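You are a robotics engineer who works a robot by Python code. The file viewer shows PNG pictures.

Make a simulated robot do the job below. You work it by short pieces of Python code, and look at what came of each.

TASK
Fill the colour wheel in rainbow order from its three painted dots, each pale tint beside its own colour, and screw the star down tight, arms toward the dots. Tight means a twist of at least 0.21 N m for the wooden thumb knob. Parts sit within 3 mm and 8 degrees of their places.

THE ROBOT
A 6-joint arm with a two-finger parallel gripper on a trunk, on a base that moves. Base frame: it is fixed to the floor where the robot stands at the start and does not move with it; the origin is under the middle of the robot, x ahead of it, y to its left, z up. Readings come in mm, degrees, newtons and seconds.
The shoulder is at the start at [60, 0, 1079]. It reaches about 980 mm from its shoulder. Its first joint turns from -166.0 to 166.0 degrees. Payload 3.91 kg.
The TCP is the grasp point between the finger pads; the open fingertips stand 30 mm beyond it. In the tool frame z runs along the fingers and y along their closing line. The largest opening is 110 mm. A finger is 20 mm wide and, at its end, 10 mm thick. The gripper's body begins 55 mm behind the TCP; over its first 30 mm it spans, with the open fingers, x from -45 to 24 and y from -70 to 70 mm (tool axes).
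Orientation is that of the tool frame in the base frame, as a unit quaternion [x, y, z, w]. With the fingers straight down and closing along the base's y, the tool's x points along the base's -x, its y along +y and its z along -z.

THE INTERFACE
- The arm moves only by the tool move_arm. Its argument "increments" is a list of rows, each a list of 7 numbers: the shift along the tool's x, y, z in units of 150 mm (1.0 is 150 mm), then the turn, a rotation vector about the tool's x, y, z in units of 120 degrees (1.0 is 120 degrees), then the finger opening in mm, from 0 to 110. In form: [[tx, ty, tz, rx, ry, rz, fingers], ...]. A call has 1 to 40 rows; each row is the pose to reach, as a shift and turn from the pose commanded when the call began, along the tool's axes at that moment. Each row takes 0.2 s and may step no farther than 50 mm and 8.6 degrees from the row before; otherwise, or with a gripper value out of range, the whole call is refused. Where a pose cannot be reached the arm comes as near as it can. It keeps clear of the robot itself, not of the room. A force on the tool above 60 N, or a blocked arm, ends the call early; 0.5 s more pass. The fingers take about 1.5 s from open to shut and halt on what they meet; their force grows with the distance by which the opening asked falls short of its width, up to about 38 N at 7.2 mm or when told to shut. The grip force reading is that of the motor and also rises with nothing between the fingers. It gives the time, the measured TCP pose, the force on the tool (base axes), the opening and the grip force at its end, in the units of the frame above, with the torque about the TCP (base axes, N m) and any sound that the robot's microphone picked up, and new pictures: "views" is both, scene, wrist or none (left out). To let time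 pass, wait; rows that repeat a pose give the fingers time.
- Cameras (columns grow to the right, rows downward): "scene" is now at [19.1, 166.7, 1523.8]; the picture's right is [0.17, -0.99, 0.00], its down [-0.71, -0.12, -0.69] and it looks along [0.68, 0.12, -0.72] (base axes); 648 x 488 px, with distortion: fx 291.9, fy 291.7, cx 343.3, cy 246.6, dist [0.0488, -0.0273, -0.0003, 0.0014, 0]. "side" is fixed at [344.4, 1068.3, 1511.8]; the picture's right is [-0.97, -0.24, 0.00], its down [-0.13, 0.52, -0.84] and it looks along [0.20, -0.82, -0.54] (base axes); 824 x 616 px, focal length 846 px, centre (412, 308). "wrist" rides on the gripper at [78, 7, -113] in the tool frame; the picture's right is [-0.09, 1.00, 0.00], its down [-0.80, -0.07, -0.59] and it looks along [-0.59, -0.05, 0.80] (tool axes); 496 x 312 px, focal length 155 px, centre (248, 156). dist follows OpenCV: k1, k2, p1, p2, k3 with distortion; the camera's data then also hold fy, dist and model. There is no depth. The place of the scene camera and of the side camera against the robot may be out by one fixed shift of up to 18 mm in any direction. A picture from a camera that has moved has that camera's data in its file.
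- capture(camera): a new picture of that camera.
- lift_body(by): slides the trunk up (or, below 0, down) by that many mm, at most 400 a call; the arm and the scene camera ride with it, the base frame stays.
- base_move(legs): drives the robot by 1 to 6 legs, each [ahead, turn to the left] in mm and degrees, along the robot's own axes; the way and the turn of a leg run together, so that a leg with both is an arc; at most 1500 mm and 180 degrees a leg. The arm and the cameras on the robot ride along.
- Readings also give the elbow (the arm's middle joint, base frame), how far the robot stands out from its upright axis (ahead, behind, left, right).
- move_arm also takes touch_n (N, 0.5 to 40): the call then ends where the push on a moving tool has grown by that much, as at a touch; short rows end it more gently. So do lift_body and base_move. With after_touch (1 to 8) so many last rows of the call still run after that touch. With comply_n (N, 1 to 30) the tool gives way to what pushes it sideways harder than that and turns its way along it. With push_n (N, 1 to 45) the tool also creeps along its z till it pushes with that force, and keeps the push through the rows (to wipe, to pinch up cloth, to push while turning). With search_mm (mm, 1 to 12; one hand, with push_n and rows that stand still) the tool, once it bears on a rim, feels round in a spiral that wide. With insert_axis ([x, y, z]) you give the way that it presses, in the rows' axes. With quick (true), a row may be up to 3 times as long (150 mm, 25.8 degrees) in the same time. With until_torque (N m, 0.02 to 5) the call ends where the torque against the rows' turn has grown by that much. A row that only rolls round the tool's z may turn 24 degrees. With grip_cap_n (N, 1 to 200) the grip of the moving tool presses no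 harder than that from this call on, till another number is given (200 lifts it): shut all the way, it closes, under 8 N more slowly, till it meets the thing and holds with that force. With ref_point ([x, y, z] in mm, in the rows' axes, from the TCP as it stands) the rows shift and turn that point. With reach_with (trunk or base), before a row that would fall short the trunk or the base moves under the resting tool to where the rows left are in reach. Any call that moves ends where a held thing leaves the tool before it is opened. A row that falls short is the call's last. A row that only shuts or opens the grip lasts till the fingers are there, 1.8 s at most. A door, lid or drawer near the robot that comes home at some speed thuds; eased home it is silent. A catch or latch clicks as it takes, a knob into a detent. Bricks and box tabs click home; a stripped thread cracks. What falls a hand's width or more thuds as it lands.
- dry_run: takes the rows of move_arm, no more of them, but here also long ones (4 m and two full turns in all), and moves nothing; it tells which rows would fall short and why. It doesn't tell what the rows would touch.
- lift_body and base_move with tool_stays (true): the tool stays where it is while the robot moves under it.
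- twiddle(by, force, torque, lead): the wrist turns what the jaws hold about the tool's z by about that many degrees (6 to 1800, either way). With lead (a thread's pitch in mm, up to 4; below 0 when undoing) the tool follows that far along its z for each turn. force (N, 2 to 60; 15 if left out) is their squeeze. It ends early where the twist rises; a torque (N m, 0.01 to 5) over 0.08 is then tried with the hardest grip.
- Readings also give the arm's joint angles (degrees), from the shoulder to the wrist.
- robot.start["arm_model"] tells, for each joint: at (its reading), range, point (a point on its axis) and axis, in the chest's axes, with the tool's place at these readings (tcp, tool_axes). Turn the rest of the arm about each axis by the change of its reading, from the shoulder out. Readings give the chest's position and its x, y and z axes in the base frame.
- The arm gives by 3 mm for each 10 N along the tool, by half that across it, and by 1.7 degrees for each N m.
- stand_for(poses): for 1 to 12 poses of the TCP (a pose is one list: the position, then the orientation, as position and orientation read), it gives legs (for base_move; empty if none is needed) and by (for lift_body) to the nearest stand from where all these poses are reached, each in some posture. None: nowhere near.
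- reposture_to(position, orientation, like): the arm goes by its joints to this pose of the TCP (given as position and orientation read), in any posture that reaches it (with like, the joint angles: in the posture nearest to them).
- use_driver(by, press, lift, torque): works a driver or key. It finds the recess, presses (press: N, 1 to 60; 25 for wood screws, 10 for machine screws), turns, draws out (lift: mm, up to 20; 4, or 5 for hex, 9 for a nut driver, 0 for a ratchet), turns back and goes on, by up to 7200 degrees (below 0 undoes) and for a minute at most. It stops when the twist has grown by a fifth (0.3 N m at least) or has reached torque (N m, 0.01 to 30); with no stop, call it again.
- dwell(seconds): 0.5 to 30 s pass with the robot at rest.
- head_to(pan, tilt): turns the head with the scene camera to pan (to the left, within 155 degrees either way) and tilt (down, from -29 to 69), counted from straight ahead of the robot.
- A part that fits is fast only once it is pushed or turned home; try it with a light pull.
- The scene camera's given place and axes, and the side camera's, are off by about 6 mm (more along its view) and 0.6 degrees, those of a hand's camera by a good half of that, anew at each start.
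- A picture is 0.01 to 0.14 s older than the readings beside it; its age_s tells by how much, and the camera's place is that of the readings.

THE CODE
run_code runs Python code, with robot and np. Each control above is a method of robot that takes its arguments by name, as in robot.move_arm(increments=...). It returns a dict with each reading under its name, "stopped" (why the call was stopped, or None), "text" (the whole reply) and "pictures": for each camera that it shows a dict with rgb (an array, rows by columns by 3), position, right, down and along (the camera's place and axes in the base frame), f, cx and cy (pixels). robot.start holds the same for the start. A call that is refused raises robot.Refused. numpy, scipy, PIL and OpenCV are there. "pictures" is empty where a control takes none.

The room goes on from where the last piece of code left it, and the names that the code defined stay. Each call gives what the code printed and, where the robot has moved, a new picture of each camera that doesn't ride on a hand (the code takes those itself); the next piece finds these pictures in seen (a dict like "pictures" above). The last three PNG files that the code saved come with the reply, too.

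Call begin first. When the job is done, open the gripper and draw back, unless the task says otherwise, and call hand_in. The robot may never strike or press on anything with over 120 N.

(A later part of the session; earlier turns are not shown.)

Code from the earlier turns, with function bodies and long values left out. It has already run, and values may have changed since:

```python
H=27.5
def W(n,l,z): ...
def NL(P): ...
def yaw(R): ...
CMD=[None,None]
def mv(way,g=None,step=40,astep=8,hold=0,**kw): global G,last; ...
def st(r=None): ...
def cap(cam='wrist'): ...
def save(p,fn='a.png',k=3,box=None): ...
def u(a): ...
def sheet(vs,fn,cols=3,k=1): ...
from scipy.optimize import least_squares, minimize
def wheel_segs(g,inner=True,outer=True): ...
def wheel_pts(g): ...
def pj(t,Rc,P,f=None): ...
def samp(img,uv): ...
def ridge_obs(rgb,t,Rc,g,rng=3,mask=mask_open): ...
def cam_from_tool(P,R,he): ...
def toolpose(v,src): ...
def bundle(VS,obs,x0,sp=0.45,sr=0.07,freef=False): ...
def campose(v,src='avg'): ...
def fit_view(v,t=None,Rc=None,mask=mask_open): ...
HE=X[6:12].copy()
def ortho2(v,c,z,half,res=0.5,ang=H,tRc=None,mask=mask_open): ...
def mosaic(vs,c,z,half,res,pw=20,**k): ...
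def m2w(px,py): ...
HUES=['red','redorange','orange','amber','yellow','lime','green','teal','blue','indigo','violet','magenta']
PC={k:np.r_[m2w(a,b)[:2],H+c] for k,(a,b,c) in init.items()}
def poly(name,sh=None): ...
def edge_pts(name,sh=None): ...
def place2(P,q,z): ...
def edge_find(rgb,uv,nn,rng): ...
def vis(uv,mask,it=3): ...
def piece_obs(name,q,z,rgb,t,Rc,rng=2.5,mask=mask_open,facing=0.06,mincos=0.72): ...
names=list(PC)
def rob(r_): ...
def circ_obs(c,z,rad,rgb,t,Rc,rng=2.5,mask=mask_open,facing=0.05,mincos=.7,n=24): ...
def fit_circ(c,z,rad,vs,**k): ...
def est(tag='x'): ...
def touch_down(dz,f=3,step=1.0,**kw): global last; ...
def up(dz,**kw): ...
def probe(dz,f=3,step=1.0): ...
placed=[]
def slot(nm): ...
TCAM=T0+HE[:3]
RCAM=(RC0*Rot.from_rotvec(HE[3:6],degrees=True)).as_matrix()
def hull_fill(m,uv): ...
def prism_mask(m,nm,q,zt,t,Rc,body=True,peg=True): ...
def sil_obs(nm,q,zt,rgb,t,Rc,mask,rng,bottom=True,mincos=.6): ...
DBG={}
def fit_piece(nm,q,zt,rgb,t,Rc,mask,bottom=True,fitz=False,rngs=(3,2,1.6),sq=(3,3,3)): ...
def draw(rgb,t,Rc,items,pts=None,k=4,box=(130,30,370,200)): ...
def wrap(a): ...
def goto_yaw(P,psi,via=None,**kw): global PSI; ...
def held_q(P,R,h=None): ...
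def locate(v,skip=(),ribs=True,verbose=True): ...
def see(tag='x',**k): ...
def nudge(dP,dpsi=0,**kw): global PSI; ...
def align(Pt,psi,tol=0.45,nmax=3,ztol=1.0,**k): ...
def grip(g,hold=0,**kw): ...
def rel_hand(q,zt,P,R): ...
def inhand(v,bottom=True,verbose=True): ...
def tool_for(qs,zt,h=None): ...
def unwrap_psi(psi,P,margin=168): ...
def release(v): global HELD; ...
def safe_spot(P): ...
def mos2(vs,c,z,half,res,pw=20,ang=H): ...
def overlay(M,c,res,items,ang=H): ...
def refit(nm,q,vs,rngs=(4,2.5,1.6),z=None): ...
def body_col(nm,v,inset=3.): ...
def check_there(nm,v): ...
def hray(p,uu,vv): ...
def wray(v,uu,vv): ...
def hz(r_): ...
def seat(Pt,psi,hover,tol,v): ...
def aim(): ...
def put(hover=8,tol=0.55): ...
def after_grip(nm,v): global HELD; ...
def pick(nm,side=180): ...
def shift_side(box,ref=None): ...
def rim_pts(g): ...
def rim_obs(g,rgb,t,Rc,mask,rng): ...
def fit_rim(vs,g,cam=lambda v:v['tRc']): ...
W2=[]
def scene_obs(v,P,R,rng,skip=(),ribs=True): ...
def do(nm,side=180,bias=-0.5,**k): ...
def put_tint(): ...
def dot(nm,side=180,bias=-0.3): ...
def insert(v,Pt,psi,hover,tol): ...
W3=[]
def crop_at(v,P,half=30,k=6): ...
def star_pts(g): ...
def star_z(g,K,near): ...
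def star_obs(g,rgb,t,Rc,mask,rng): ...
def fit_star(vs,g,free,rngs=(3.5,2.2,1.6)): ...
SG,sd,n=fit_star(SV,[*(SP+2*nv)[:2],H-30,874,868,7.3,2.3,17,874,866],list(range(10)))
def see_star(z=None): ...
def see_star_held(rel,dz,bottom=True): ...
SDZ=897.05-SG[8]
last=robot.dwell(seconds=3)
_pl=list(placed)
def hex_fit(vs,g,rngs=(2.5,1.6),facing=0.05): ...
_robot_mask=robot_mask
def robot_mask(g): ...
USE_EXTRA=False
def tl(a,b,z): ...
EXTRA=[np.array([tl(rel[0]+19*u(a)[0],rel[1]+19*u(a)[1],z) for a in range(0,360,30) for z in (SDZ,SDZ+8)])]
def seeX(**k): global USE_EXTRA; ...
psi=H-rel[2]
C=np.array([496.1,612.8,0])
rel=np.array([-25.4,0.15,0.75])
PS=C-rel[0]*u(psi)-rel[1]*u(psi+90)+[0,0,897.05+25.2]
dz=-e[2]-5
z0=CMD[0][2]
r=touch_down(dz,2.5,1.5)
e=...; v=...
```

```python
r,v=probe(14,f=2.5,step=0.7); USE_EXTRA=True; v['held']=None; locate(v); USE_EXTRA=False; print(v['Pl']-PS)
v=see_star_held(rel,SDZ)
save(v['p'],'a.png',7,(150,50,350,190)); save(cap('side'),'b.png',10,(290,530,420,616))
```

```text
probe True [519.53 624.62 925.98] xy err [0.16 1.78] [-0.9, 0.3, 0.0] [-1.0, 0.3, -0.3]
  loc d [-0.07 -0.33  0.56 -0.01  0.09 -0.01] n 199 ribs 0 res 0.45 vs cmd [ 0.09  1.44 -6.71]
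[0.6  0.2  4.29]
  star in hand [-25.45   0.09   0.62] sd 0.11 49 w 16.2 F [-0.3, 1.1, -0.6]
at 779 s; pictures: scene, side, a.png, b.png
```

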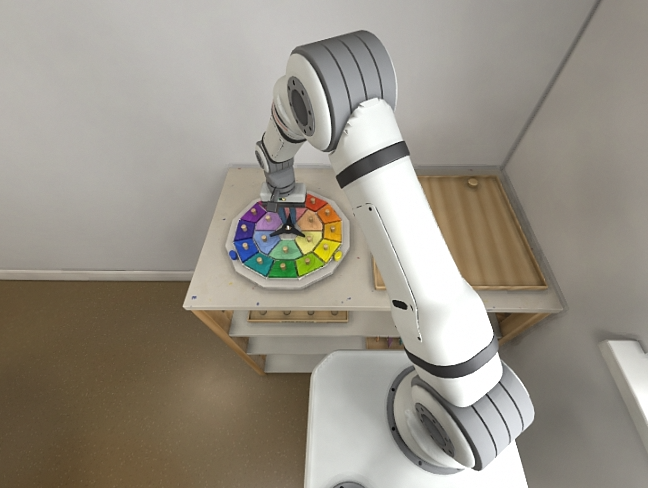

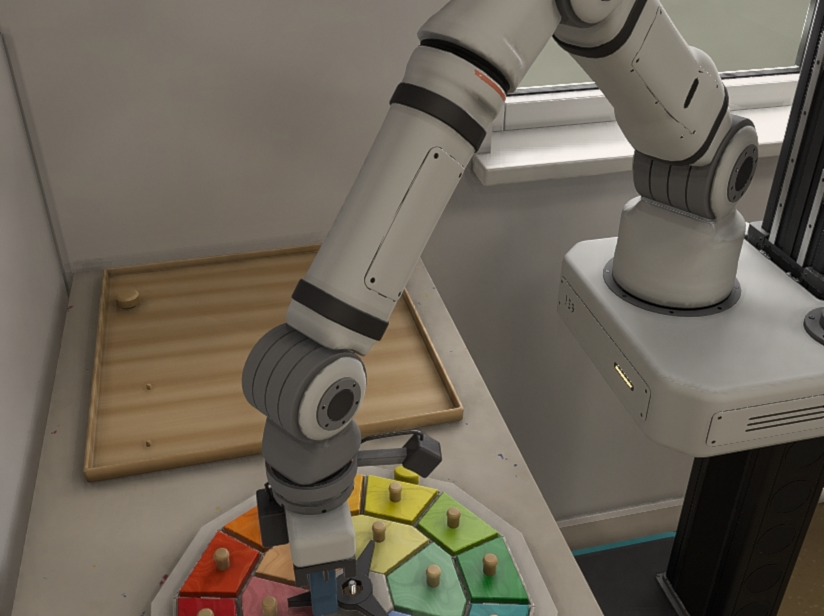

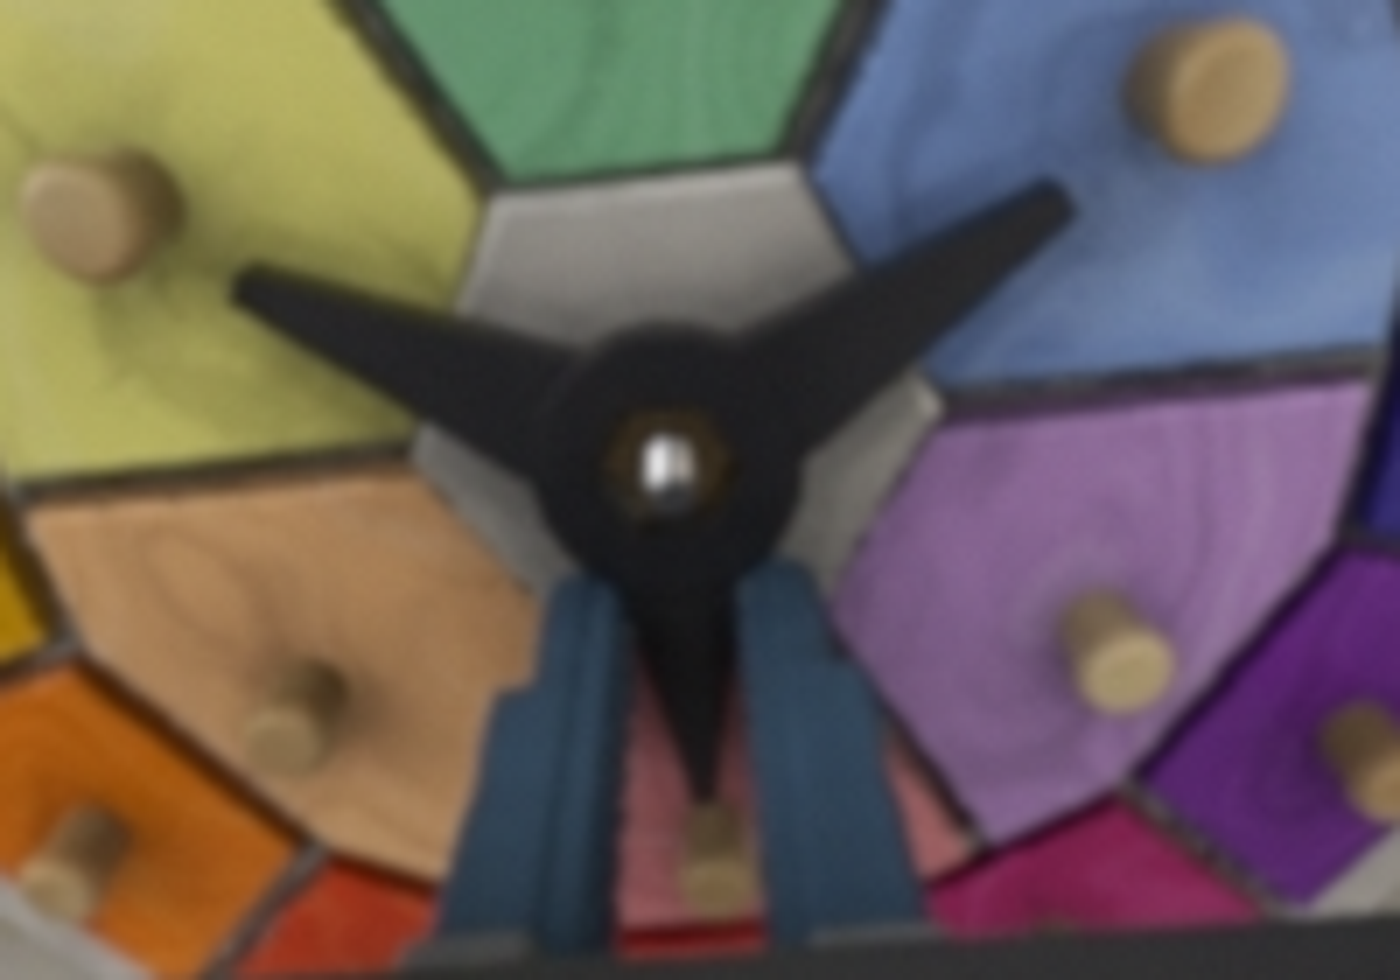

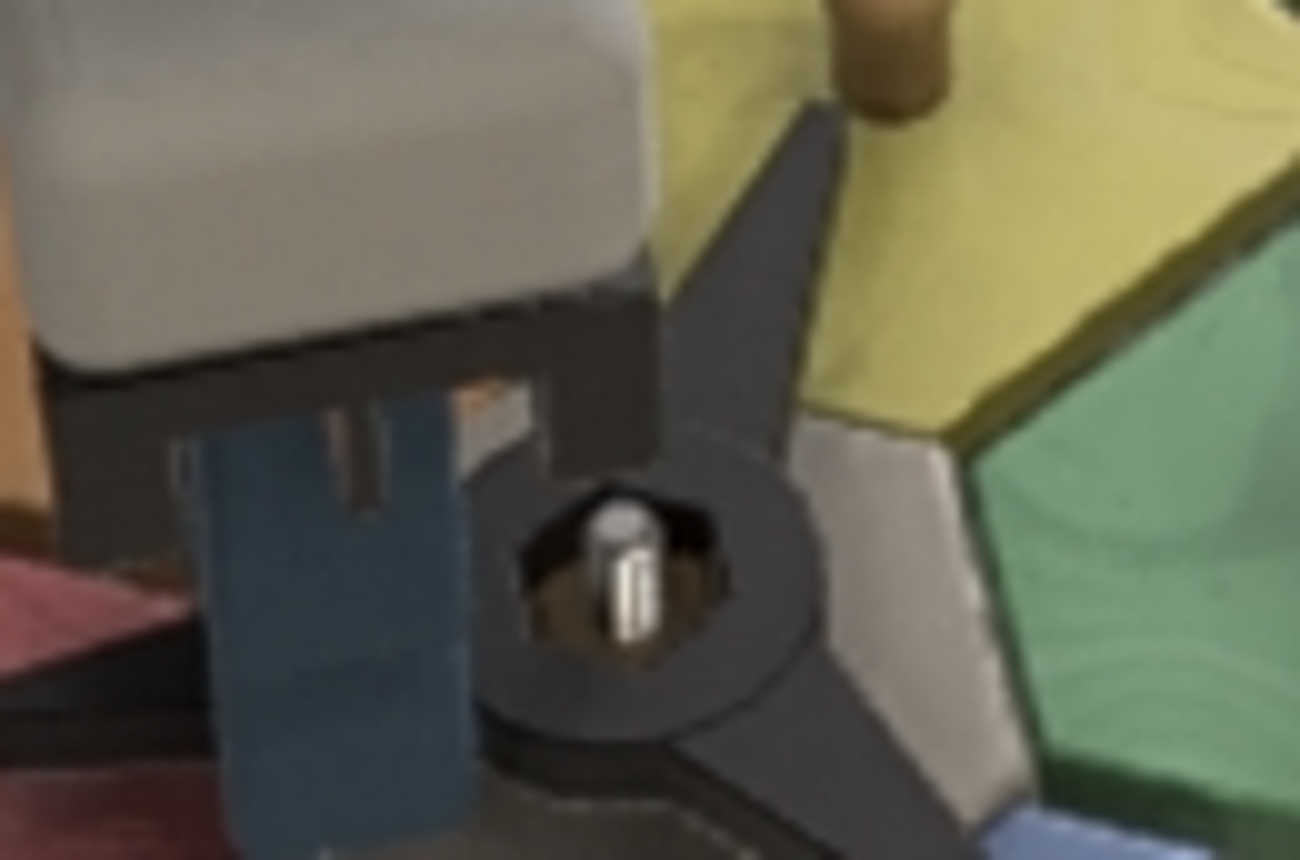

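```python
nudge(np.array([-0.8,0,0.7])); v=seeX(); print(v['Pl']-PS,last['contact_force'])
r,v=probe(8,f=3,step=0.6); USE_EXTRA=True; v['held']=None; locate(v); USE_EXTRA=False; print(v['Pl']-PS)
v=see_star_held(rel,SDZ)
save(cap('side'),'b.png',10,(290,530,420,616))
```

```text
loc d [-0.32  0.19  0.4  -0.01  0.07  0.04] n 206 ribs 0 res 0.44 vs cmd [0.25 1.19 0.58]
[-0.04 -0.06  5.01] [0.0, -0.6, 0.8]
probe True [519.38 624.43 925.39] xy err [0.82 1.6 ] [0.8, 0.4, 0.2] [0.4, -0.6, -0.3]
  loc d [-0.67 -0.13 -0.38 -0.04  0.08  0.01] n 196 ribs 0 res 0.48 vs cmd [ 0.14  1.47 -1.67]
[-0.15  0.22  2.76]
  star in hand [-25.48   0.04   0.58] sd 0.11 50 w 16.2 F [2.2, 1.0, -0.9]
at 784 s; pictures: scene, side, b.png
```

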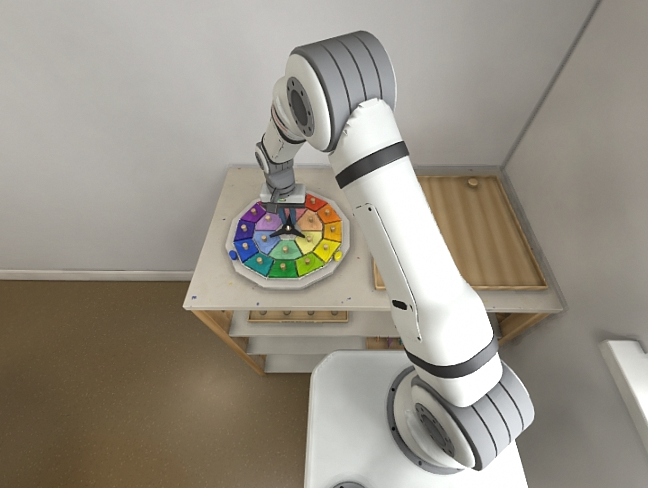

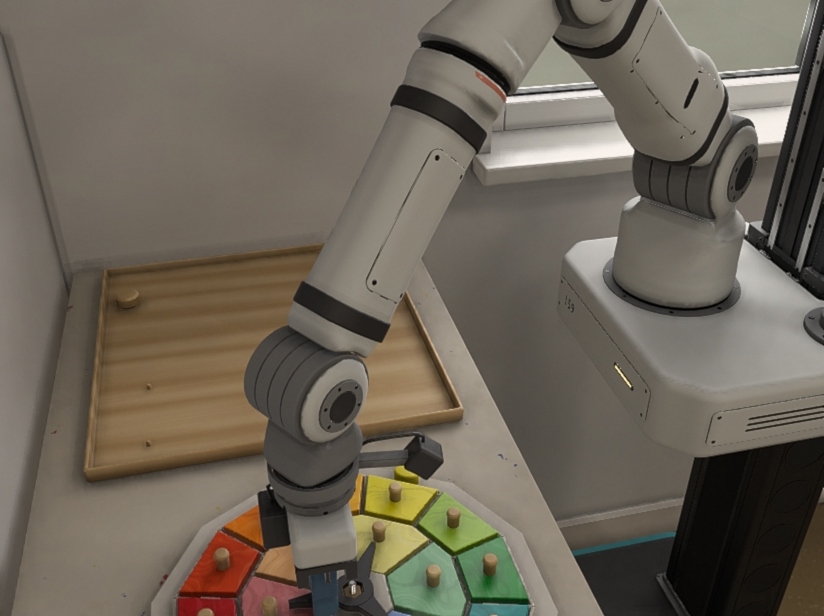

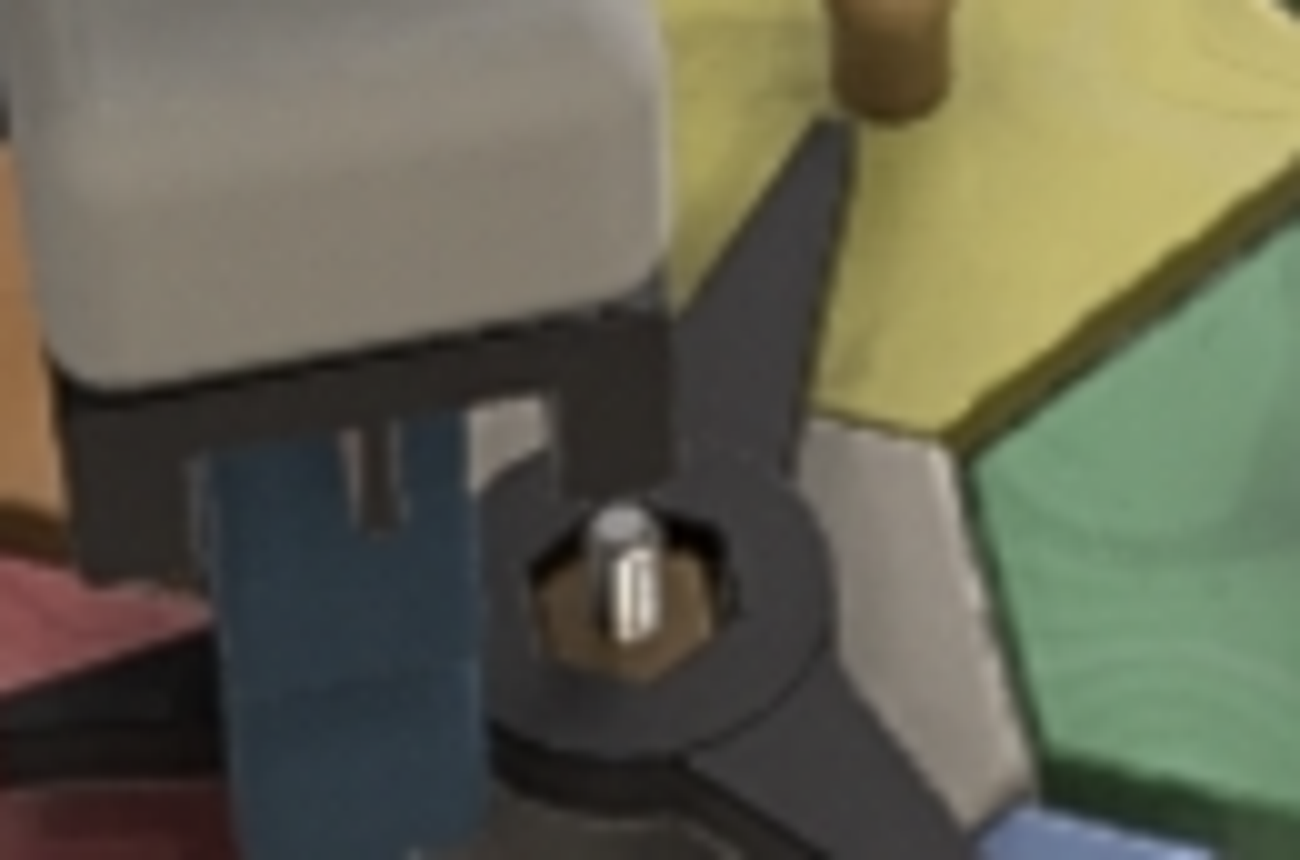

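```python
nudge(np.array([0.45,0.1,0]))
r,v=probe(6,f=4,step=0.6); USE_EXTRA=True; v['held']=None; locate(v); USE_EXTRA=False; print(v['Pl']-PS)
v=see_star_held(rel,SDZ)
save(cap('side'),'b.png',10,(290,530,420,616))
```

```text
probe True [518.88 624.17 921.56] xy err [-0.13  1.24] [-1.0, -0.1, 0.1] [2.3, 1.1, 0.8]
  loc d [-0.25 -0.12  0.68 -0.01  0.1   0.01] n 186 ribs 0 res 0.50 vs cmd [-0.38  1.12 -3.15]
[-0.22 -0.03 -0.01]
  star in hand [-25.5    0.04   0.56] sd 0.12 49 w 16.2 F [2.6, 1.5, 0.1]
at 787 s; pictures: scene, side, b.png
```

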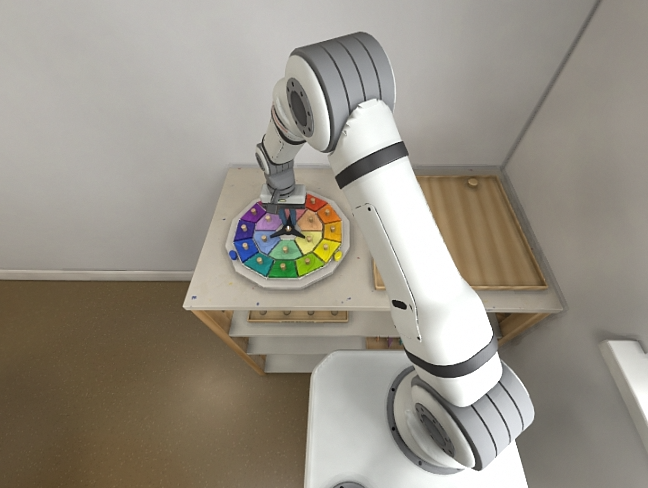

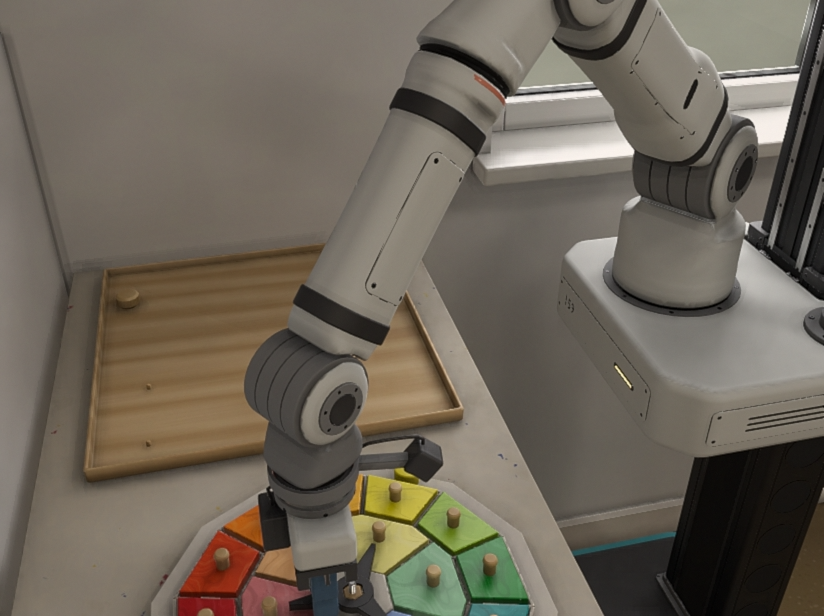

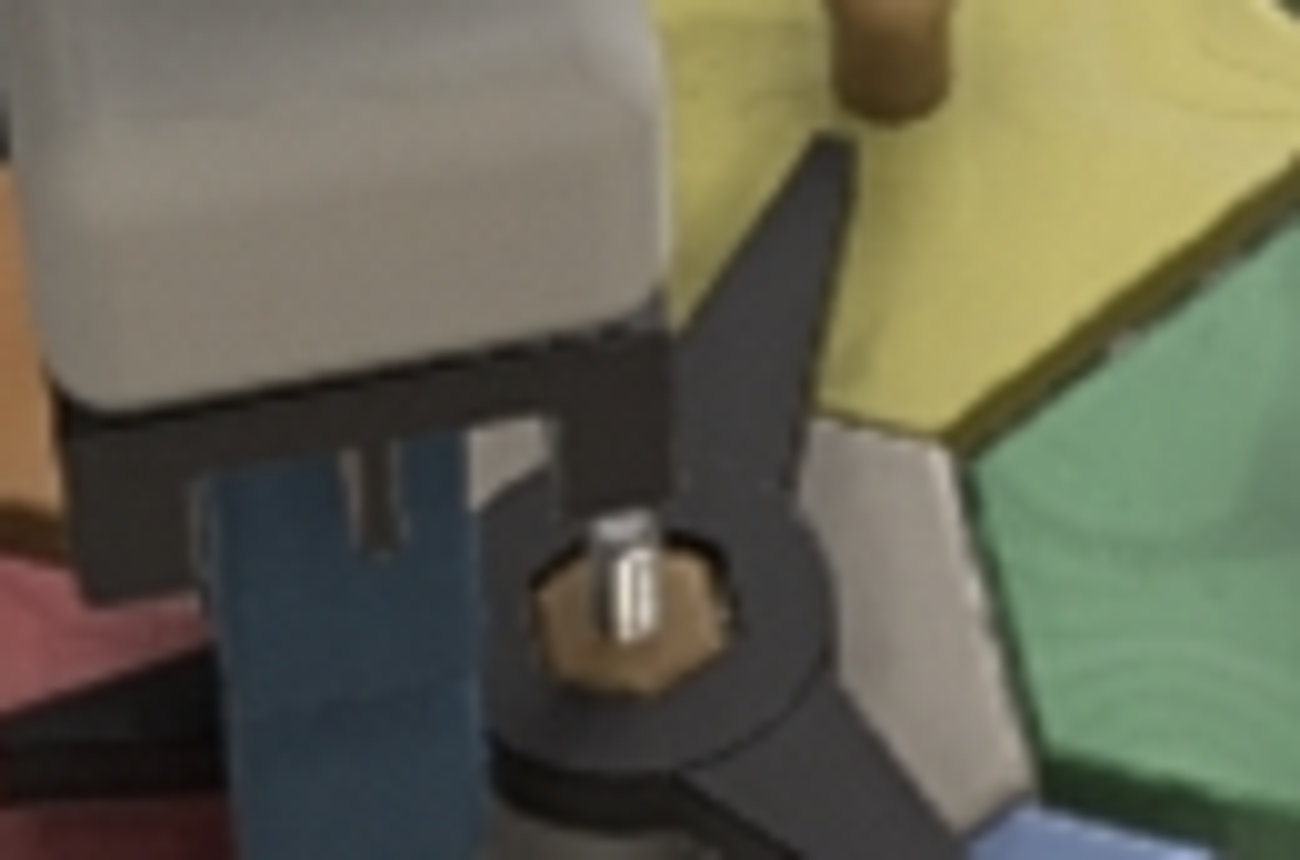

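```python
nudge(np.array([0.3,0.15,0])); grip(30,grip_cap_n=200); print(last['grip_width'])
nudge(np.array([0,0,30.]),step=8); 
STAR_ON=True
W4=[]
def star_mask_world(m,t,Rc):
    hull_fill(m,pj(t,Rc,np.array([C+19*u(a)+[0,0,z] for a in range(0,360,30) for z in (891,899)])))
    for k in range(3):
        A=H+120*k; hull_fill(m,pj(t,Rc,np.array([C+r_*u(A)+sg*w*u(A+90)+[0,0,z] for r_,w in ((15,10),(56,3.5)) for sg in (1,-1) for z in (891,899)])))
_so2=scene_obs
def scene_obs(v,P,R,rng,skip=(),ribs=True):
    Ps,o,nn,w,nr=_so2(v,P,R,rng,skip,ribs)
    if len(o):
        m=np.zeros((312,496),np.uint8); t,Rc=cam_from_tool(P,R,HE)
        if np.linalg.norm(C[:2]-t[:2])<200:
            star_mask_world(m,t,Rc); k=vis(o,m,3); Ps,o,nn,w=Ps[k],o[k],nn[k],w[k]
    return Ps,o,nn,w,nr
for dpsi,off,z in [(0,40,960),(0,-40,960),(90,-40,960),(-90,-40,960)]:
    goto_yaw(C+[0,0,z]+off*u(H+dpsi),H+dpsi,g=110); W4.append(see())
g=SG.copy(); g[:3]=[C[0],C[1],H]; g[[3,4,8,9]]+=25.2
print(fit_star(W4,g,[0,1,2,3,4]))
sheet([crop_at(v,C+[0,0,900],24,8) for v in W4],'a.png',4)
goto_yaw(W(900,-200,985),H); 
KP=W(929,-267,0); KV=[]
for dpsi,off,z in [(0,0,945),(0,-35,940),(-45,20,940),(-90,0,940),(-90,50,940),(-90,-40,940)]:
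    goto_yaw(KP+[0,0,z]+off*u(H+dpsi),H+dpsi,g=60); v=est('knob'); v['held']=None; v['tRc']=campose(v); KV.append(v)
sheet([crop_at(v,KP+[0,0,880],32,7) for v in KV],'b.png',3)
```

```text
30.1
  loc d [-0.75 -0.09 -0.21  0.03  0.03  0.1 ] n 315 ribs 0 res 0.39 vs cmd [0.67 1.3  0.41]
  loc d [-0.12 -0.73  0.15  0.02  0.03 -0.04] n 261 ribs 5 res 0.72 vs cmd [ 1.14  0.69 -0.16]
  loc d [0.7  0.02 0.06 0.03 0.04 0.03] n 322 ribs 0 res 0.35 vs cmd [-0.4   1.35  0.78]
  loc d [ 0.69  0.12 -0.71 -0.02  0.   -0.06] n 285 ribs 3 res 0.58 vs cmd [-0.32  1.13  1.04]
(array([496.14, 612.77,  27.32, 897.17, 891.53,   7.93,   2.81,  17.57, 898.56, 891.25]), np.float64(0.22347771474100628), 276)
at 815 s; pictures: scene, side, a.png, b.png
```

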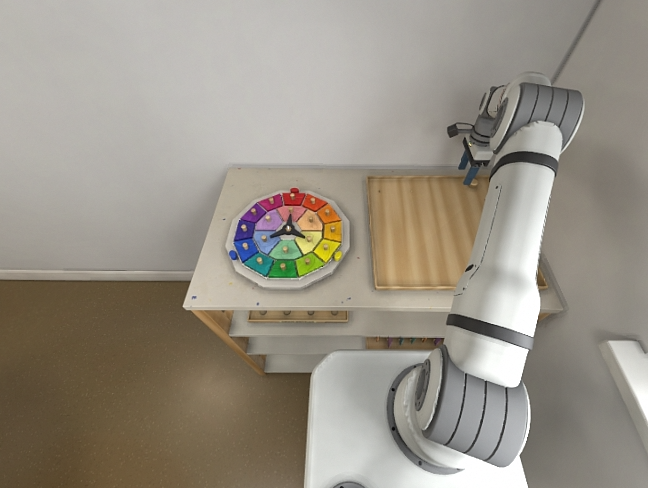

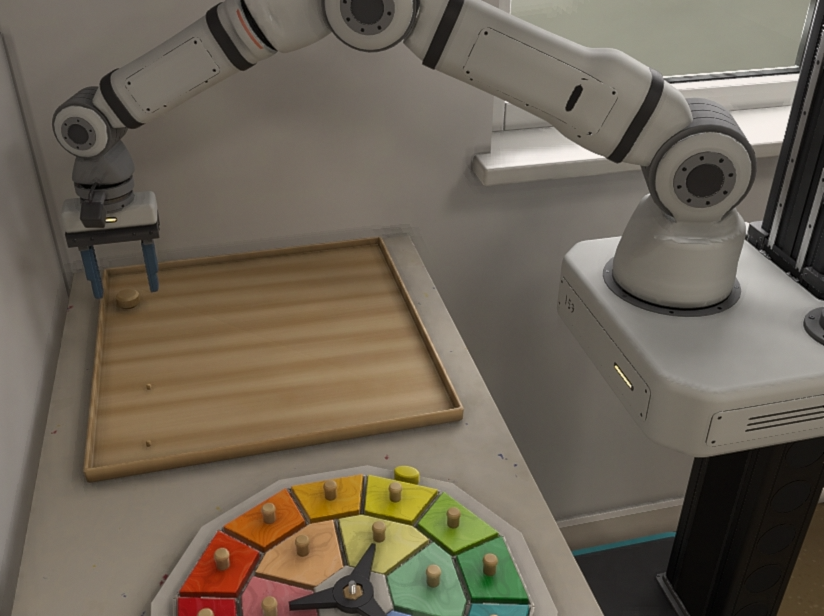

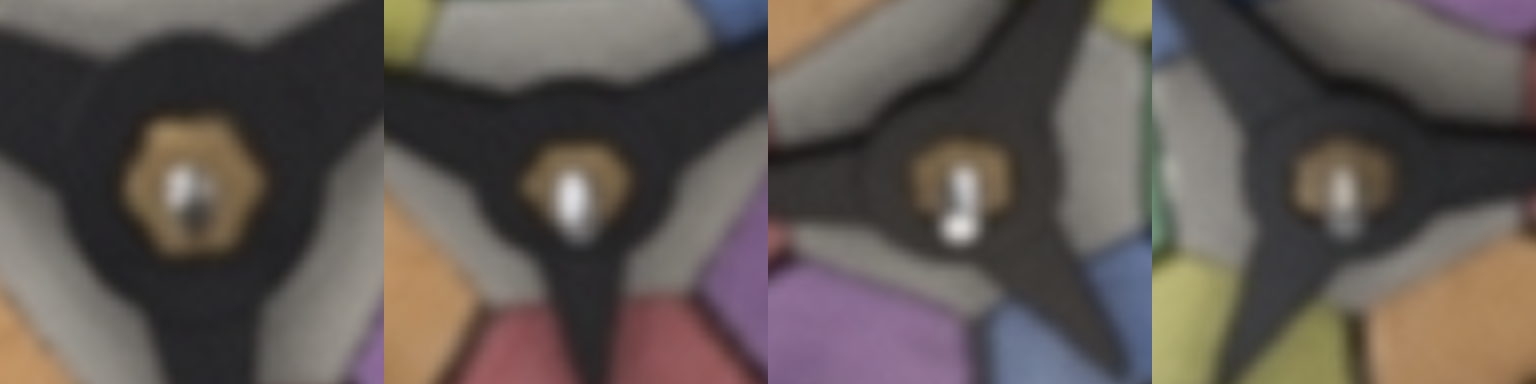

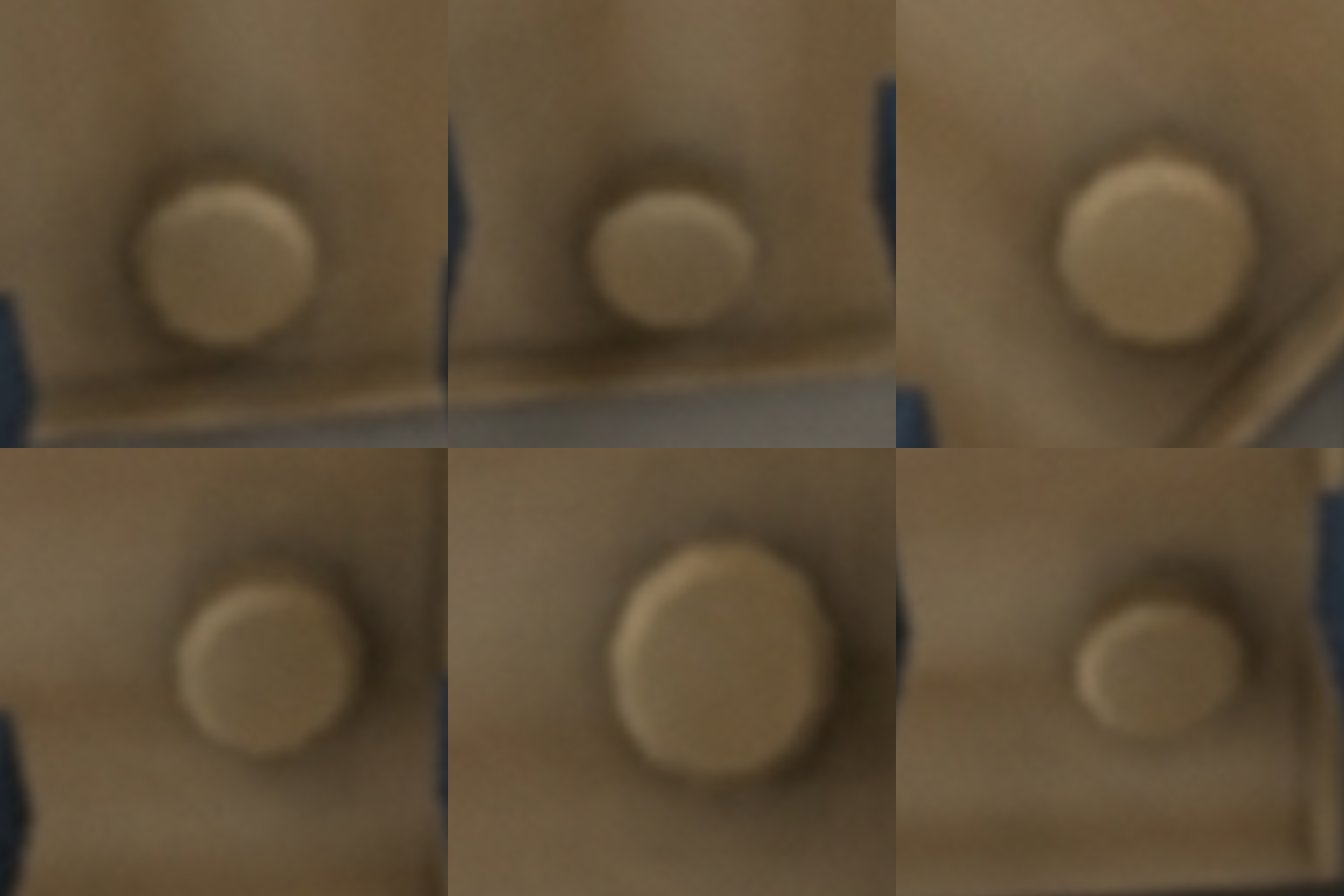

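```python
kx,sd,n=fit_circ(W(935,-267,0),880,15.3,KV,mask=robot_mask(60),n=48,facing=0.1); print(kx,sd,n,NL(np.r_[kx[:2],0]))
ims=[np.clip(ortho2(v,kx,kx[2],22,.1,tRc=v['tRc'])[0].astype(float)*1.8,0,255).astype(np.uint8) for v in KV]
sheet(ims,'a.png',3)
# facet phase from the radial edge position
for v in KV:
    N,o,nn=circ_obs(kx,kx[2],kx[3],v['p']['rgb'],*v['tRc'],rng=2,mask=robot_mask(60),facing=.15,n=144)
    res=-((pj(*v['tRc'],kx[:3]+kx[3]*N)-o)*nn).sum(1); a=np.arctan2(N[:,1],N[:,0])
    out=[]
    for m in (8,10,12,14,16):
        A=np.c_[np.ones(len(a)),np.cos(a),np.sin(a),np.cos(2*a),np.sin(2*a),np.cos(m*a),np.sin(m*a)]; c=np.linalg.lstsq(A,res,rcond=None)[0]
        out.append((m,round(np.hypot(c[5],c[6]),2),round(np.degrees(np.arctan2(c[6],c[5]))/m,1)))
    print(len(a),[(m,float(x),float(y)) for m,x,y in out])
sd_=np.mean([cap('side')['rgb'] for i in range(4)],0); save(np.clip(sd_*1.6,0,255).astype(np.uint8),'b.png',20,(100,275,160,320))
```

```text
[953.52 195.62 881.71  15.12] 0.5323602220071675 196 [ 936.11 -266.77    0.  ]
97 [(8, 0.03, -1.9), (10, 0.12, -14.6), (12, 0.15, 5.2), (14, 0.07, -5.9), (16, 0.07, 7.8)]
90 [(8, 0.06, 10.7), (10, 0.08, 0.8), (12, 0.02, 11.9), (14, 0.02, -9.8), (16, 0.01, 4.8)]
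104 [(8, 0.06, -18.9), (10, 0.03, 0.6), (12, 0.12, 9.1), (14, 0.08, -8.5), (16, 0.06, 0.8)]
97 [(8, 0.16, -9.3), (10, 0.13, 2.0), (12, 0.11, 8.6), (14, 0.08, 8.3), (16, 0.03, -9.9)]
139 [(8, 0.1, -13.1), (10, 0.03, -5.4), (12, 0.03, 7.7), (14, 0.02, -11.1), (16, 0.03, -2.0)]
90 [(8, 0.09, -18.0), (10, 0.04, 10.3), (12, 0.02, 3.0), (14, 0.01, 5.9), (16, 0.04, 9.7)]
at 815 s; pictures: a.png, b.png
```

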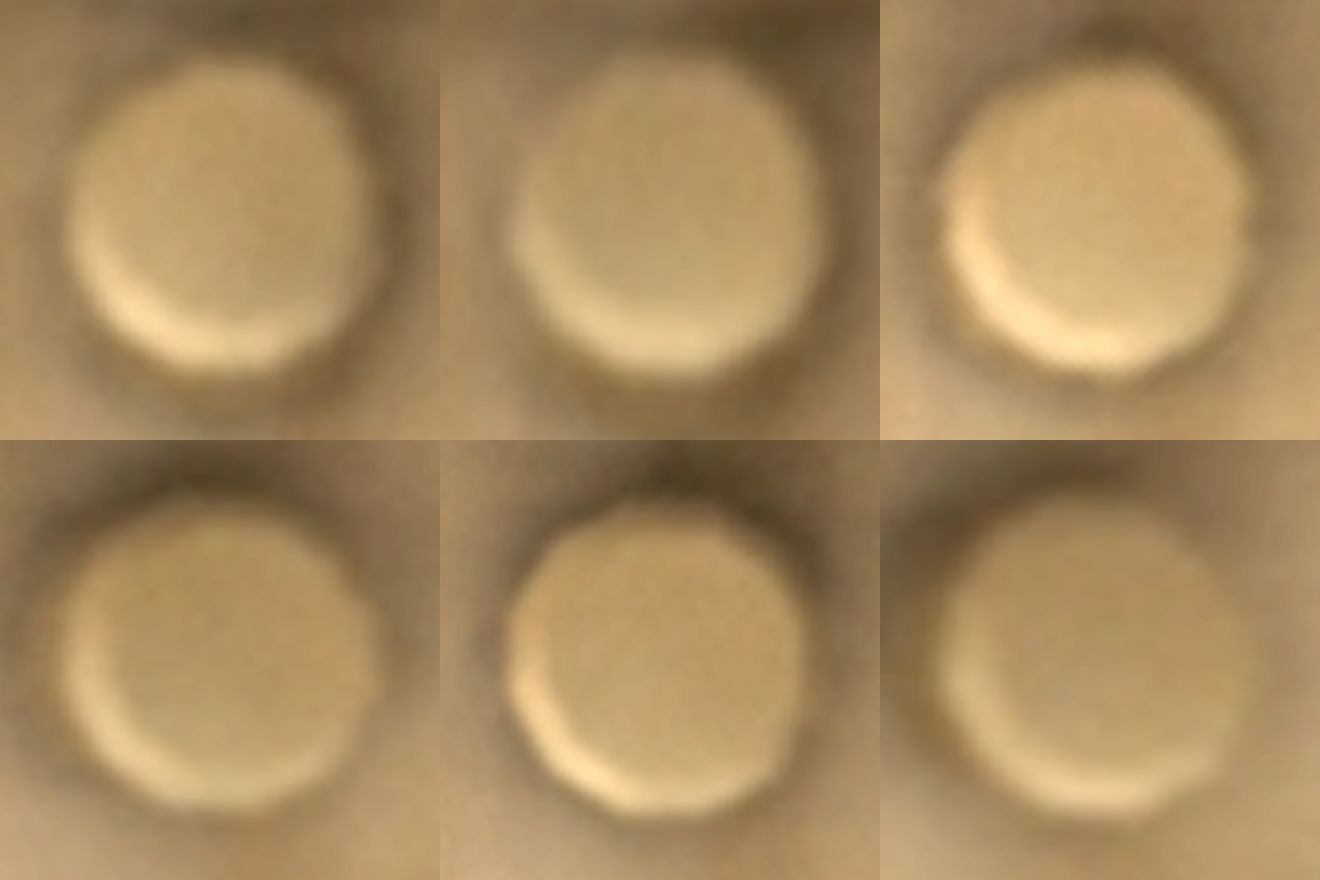

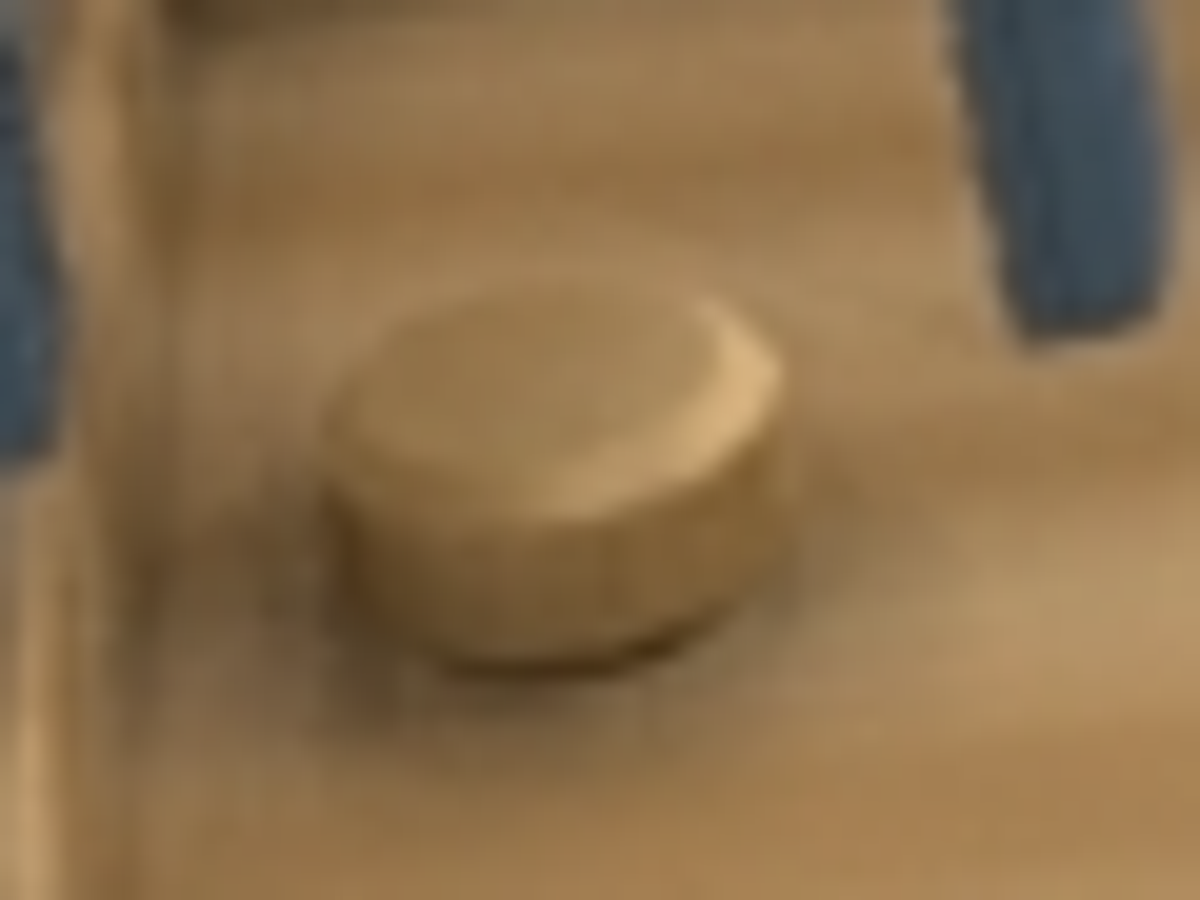

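```python
def fit_circ_xy(v,c,z,rad,rngs=(2.5,1.8),facing=0.1):
    x=np.array(c[:2],float); m=robot_mask(v['g'])
    for rng in rngs:
        N,o,nn=circ_obs(x,z,rad,v['p']['rgb'],*v['tRc'],rng=rng,mask=m,facing=facing,n=72)
        r_=least_squares(lambda y:np.r_[rob(((pj(*v['tRc'],np.r_[y,z]+rad*N)-o)*nn).sum(1)/.4),(y-c[:2])/2],x); x=r_.x
    DBG['o']=o; return x,len(o)
def see_knob():
    v=est('knob'); v['held']=None; v['tRc']=campose(v); x,n=fit_circ_xy(v,kx,kx[2],kx[3]); x2,n2=fit_circ_xy(v,kx,kx[2],kx[3],facing=1)
    f=lambda x:(lambda d:np.array([-d[0],d[1]]))(v['Ra'].inv().apply(np.r_[x[:2],kx[2]]-v['Pa']))
    v['rel']=(f(x)+f(x2)+f(kx))/3; print('  knob rel: far edges',f(x),n,'all',f(x2),n2,'map',f(kx),'z %.1f'%v['Pa'][2]); return v
psi=23.
goto_yaw([*kx[:2],935],psi,g=46); goto_yaw([*kx[:2],917],psi); v=see_knob()
e=v['rel'][0]*u(psi)+v['rel'][1]*u(psi+90)+[0,0,901-v['Pa'][2]]
r=mv([(CMD[0]+e,CMD[1])],step=3,touch_n=4); assert not r['stopped']
for i in range(4):
    v=see_knob(); e=v['rel'][0]*u(psi)+v['rel'][1]*u(psi+90)
    if np.linalg.norm(e)<.4 or i==3: break
    nudge(e*.7)
vk0=v
im=draw(v['p']['rgb'],*v['tRc'],[],DBG['o'],k=10,box=(190,90,305,175)); save(np.clip(im*1.5,0,255).astype(np.uint8),'a.png',1)
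```

```text
knob rel: far edges [-0.04 -3.43] 45 all [-0.79 -3.25] 72 map [-1.03 -3.47] z 917.2
  knob rel: far edges [-0.3   1.29] 35 all [-0.82  1.21] 64 map [-0.81  0.19] z 900.3
  knob rel: far edges [ 0.67 -0.37] 42 all [-0.18 -0.03] 71 map [-0.18 -0.35] z 901.5
at 822 s; pictures: scene, side, a.png
```

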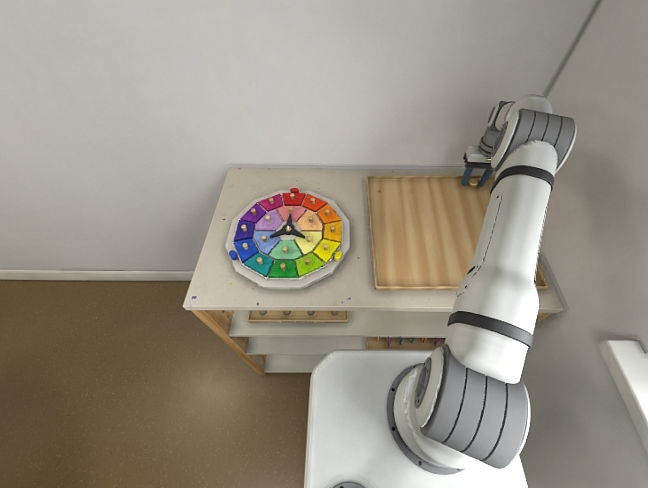

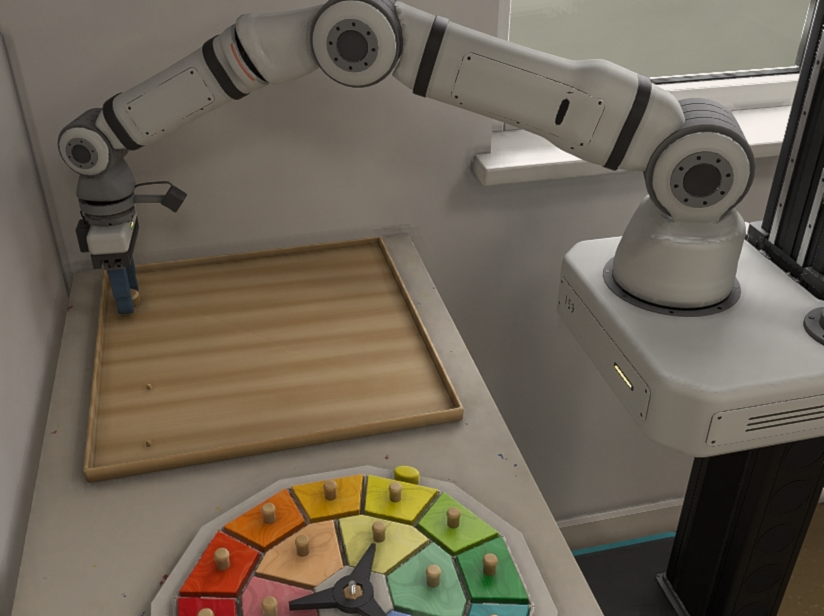

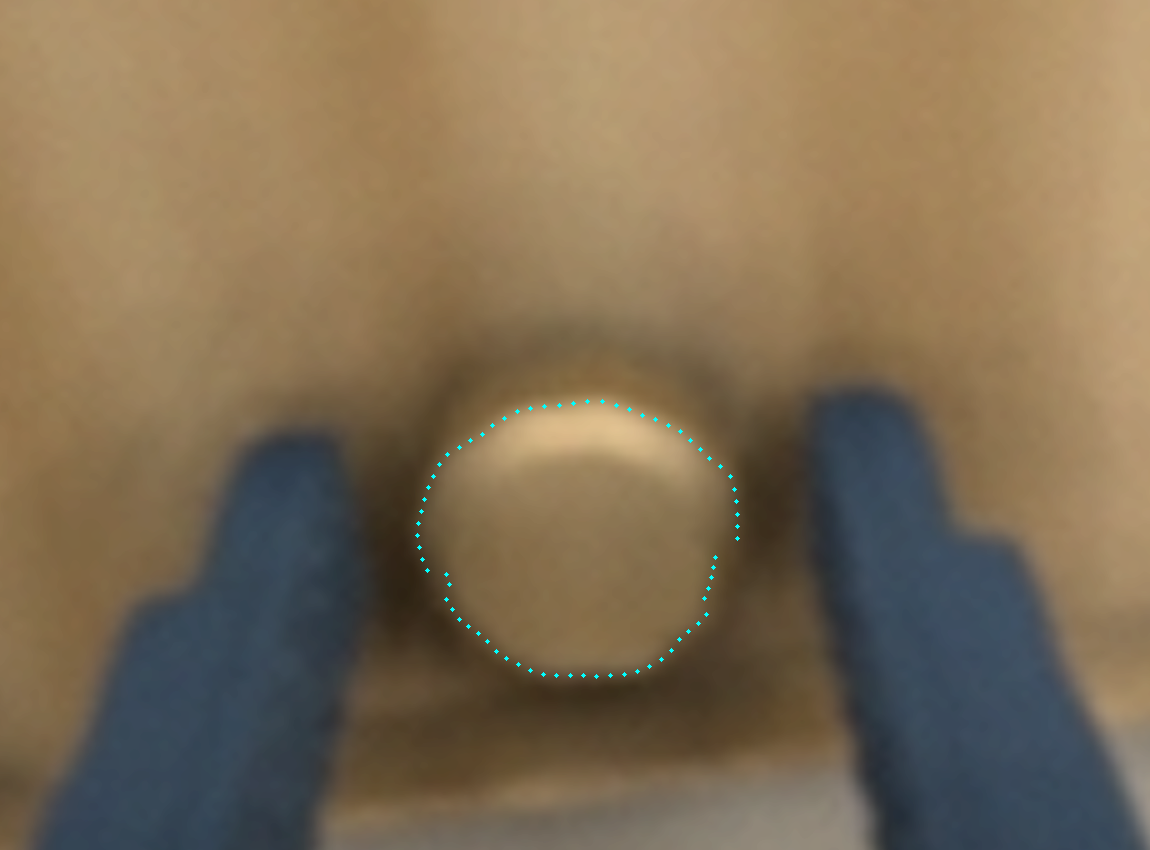

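```python
grip(0,grip_cap_n=25); last=robot.dwell(seconds=.6); st(); v=see_knob(); ZK=(v['Pa'][2]+vk0['Pa'][2])/2; vk1=v
assert 27<last['grip_width']<33
nudge(np.array([0,0,10.]),step=2); st(); nudge(np.array([0,0,20.]),step=10)
mv([(np.r_[CMD[0][:2],970],CMD[1]),(safe_spot(np.r_[CMD[0][:2],985]),CMD[1])])
goto_yaw(C+[0,0,985],H+180); st()
goto_yaw(C+[0,0,965],H+180); v=see(); vk2=v
sheet([np.clip(vk1['p']['rgb'][100:170,205:290]*1.5,0,255).astype(np.uint8),vk2['p']['rgb'][100:170,205:290]],'a.png',2,9)
save(cap('side'),'b.png',10,(290,500,420,616))
```

```text
t 824.2 P [954.6 195.  899.9] yaw 23.18 z [ -0.22  -0.05 -57.3 ] err [ 0.99  2.33 -0.94] F [0.2, -1.1, -0.1] T [0.01, -0.01, 0.01] w 31.0 gf 22.1 J [21.8, 66.6, 0.0, 52.4, 0.0, 61.1, -17.2]
  knob rel: far edges [1.39 0.64] 20 all [0.56 0.42] 37 map [-0.14  0.89] z 900.0
t 826.1 P [954.2 195.7 912.1] yaw 23.18 z [ -0.14   0.09 -57.3 ] err [0.59 3.03 1.26] F [-0.4, 0.5, -0.1] T [0.0, -0.01, -0.01] w 31.0 gf 22.1 J [21.8, 65.7, 0.0, 52.6, 0.0, 61.8, -17.2]
t 832.9 P [495.  612.3 985.5] yaw -152.59 z [ -0.11   0.45 -57.3 ] err [-1.1 -0.5  0.5] F [-0.5, -0.7, 0.2] T [-0.03, 0.0, 0.01] w 31.0 gf 21.6 J [-34.3, 36.3, 0.0, 98.8, 0.4, 44.6, -145.8]
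  loc d [ 0.74 -0.38 -0.19 -0.06 -0.02  0.05] n 331 ribs 2 res 0.40 vs cmd [-0.13  0.25  1.33]
at 834 s; pictures: scene, side, a.png, b.png
```

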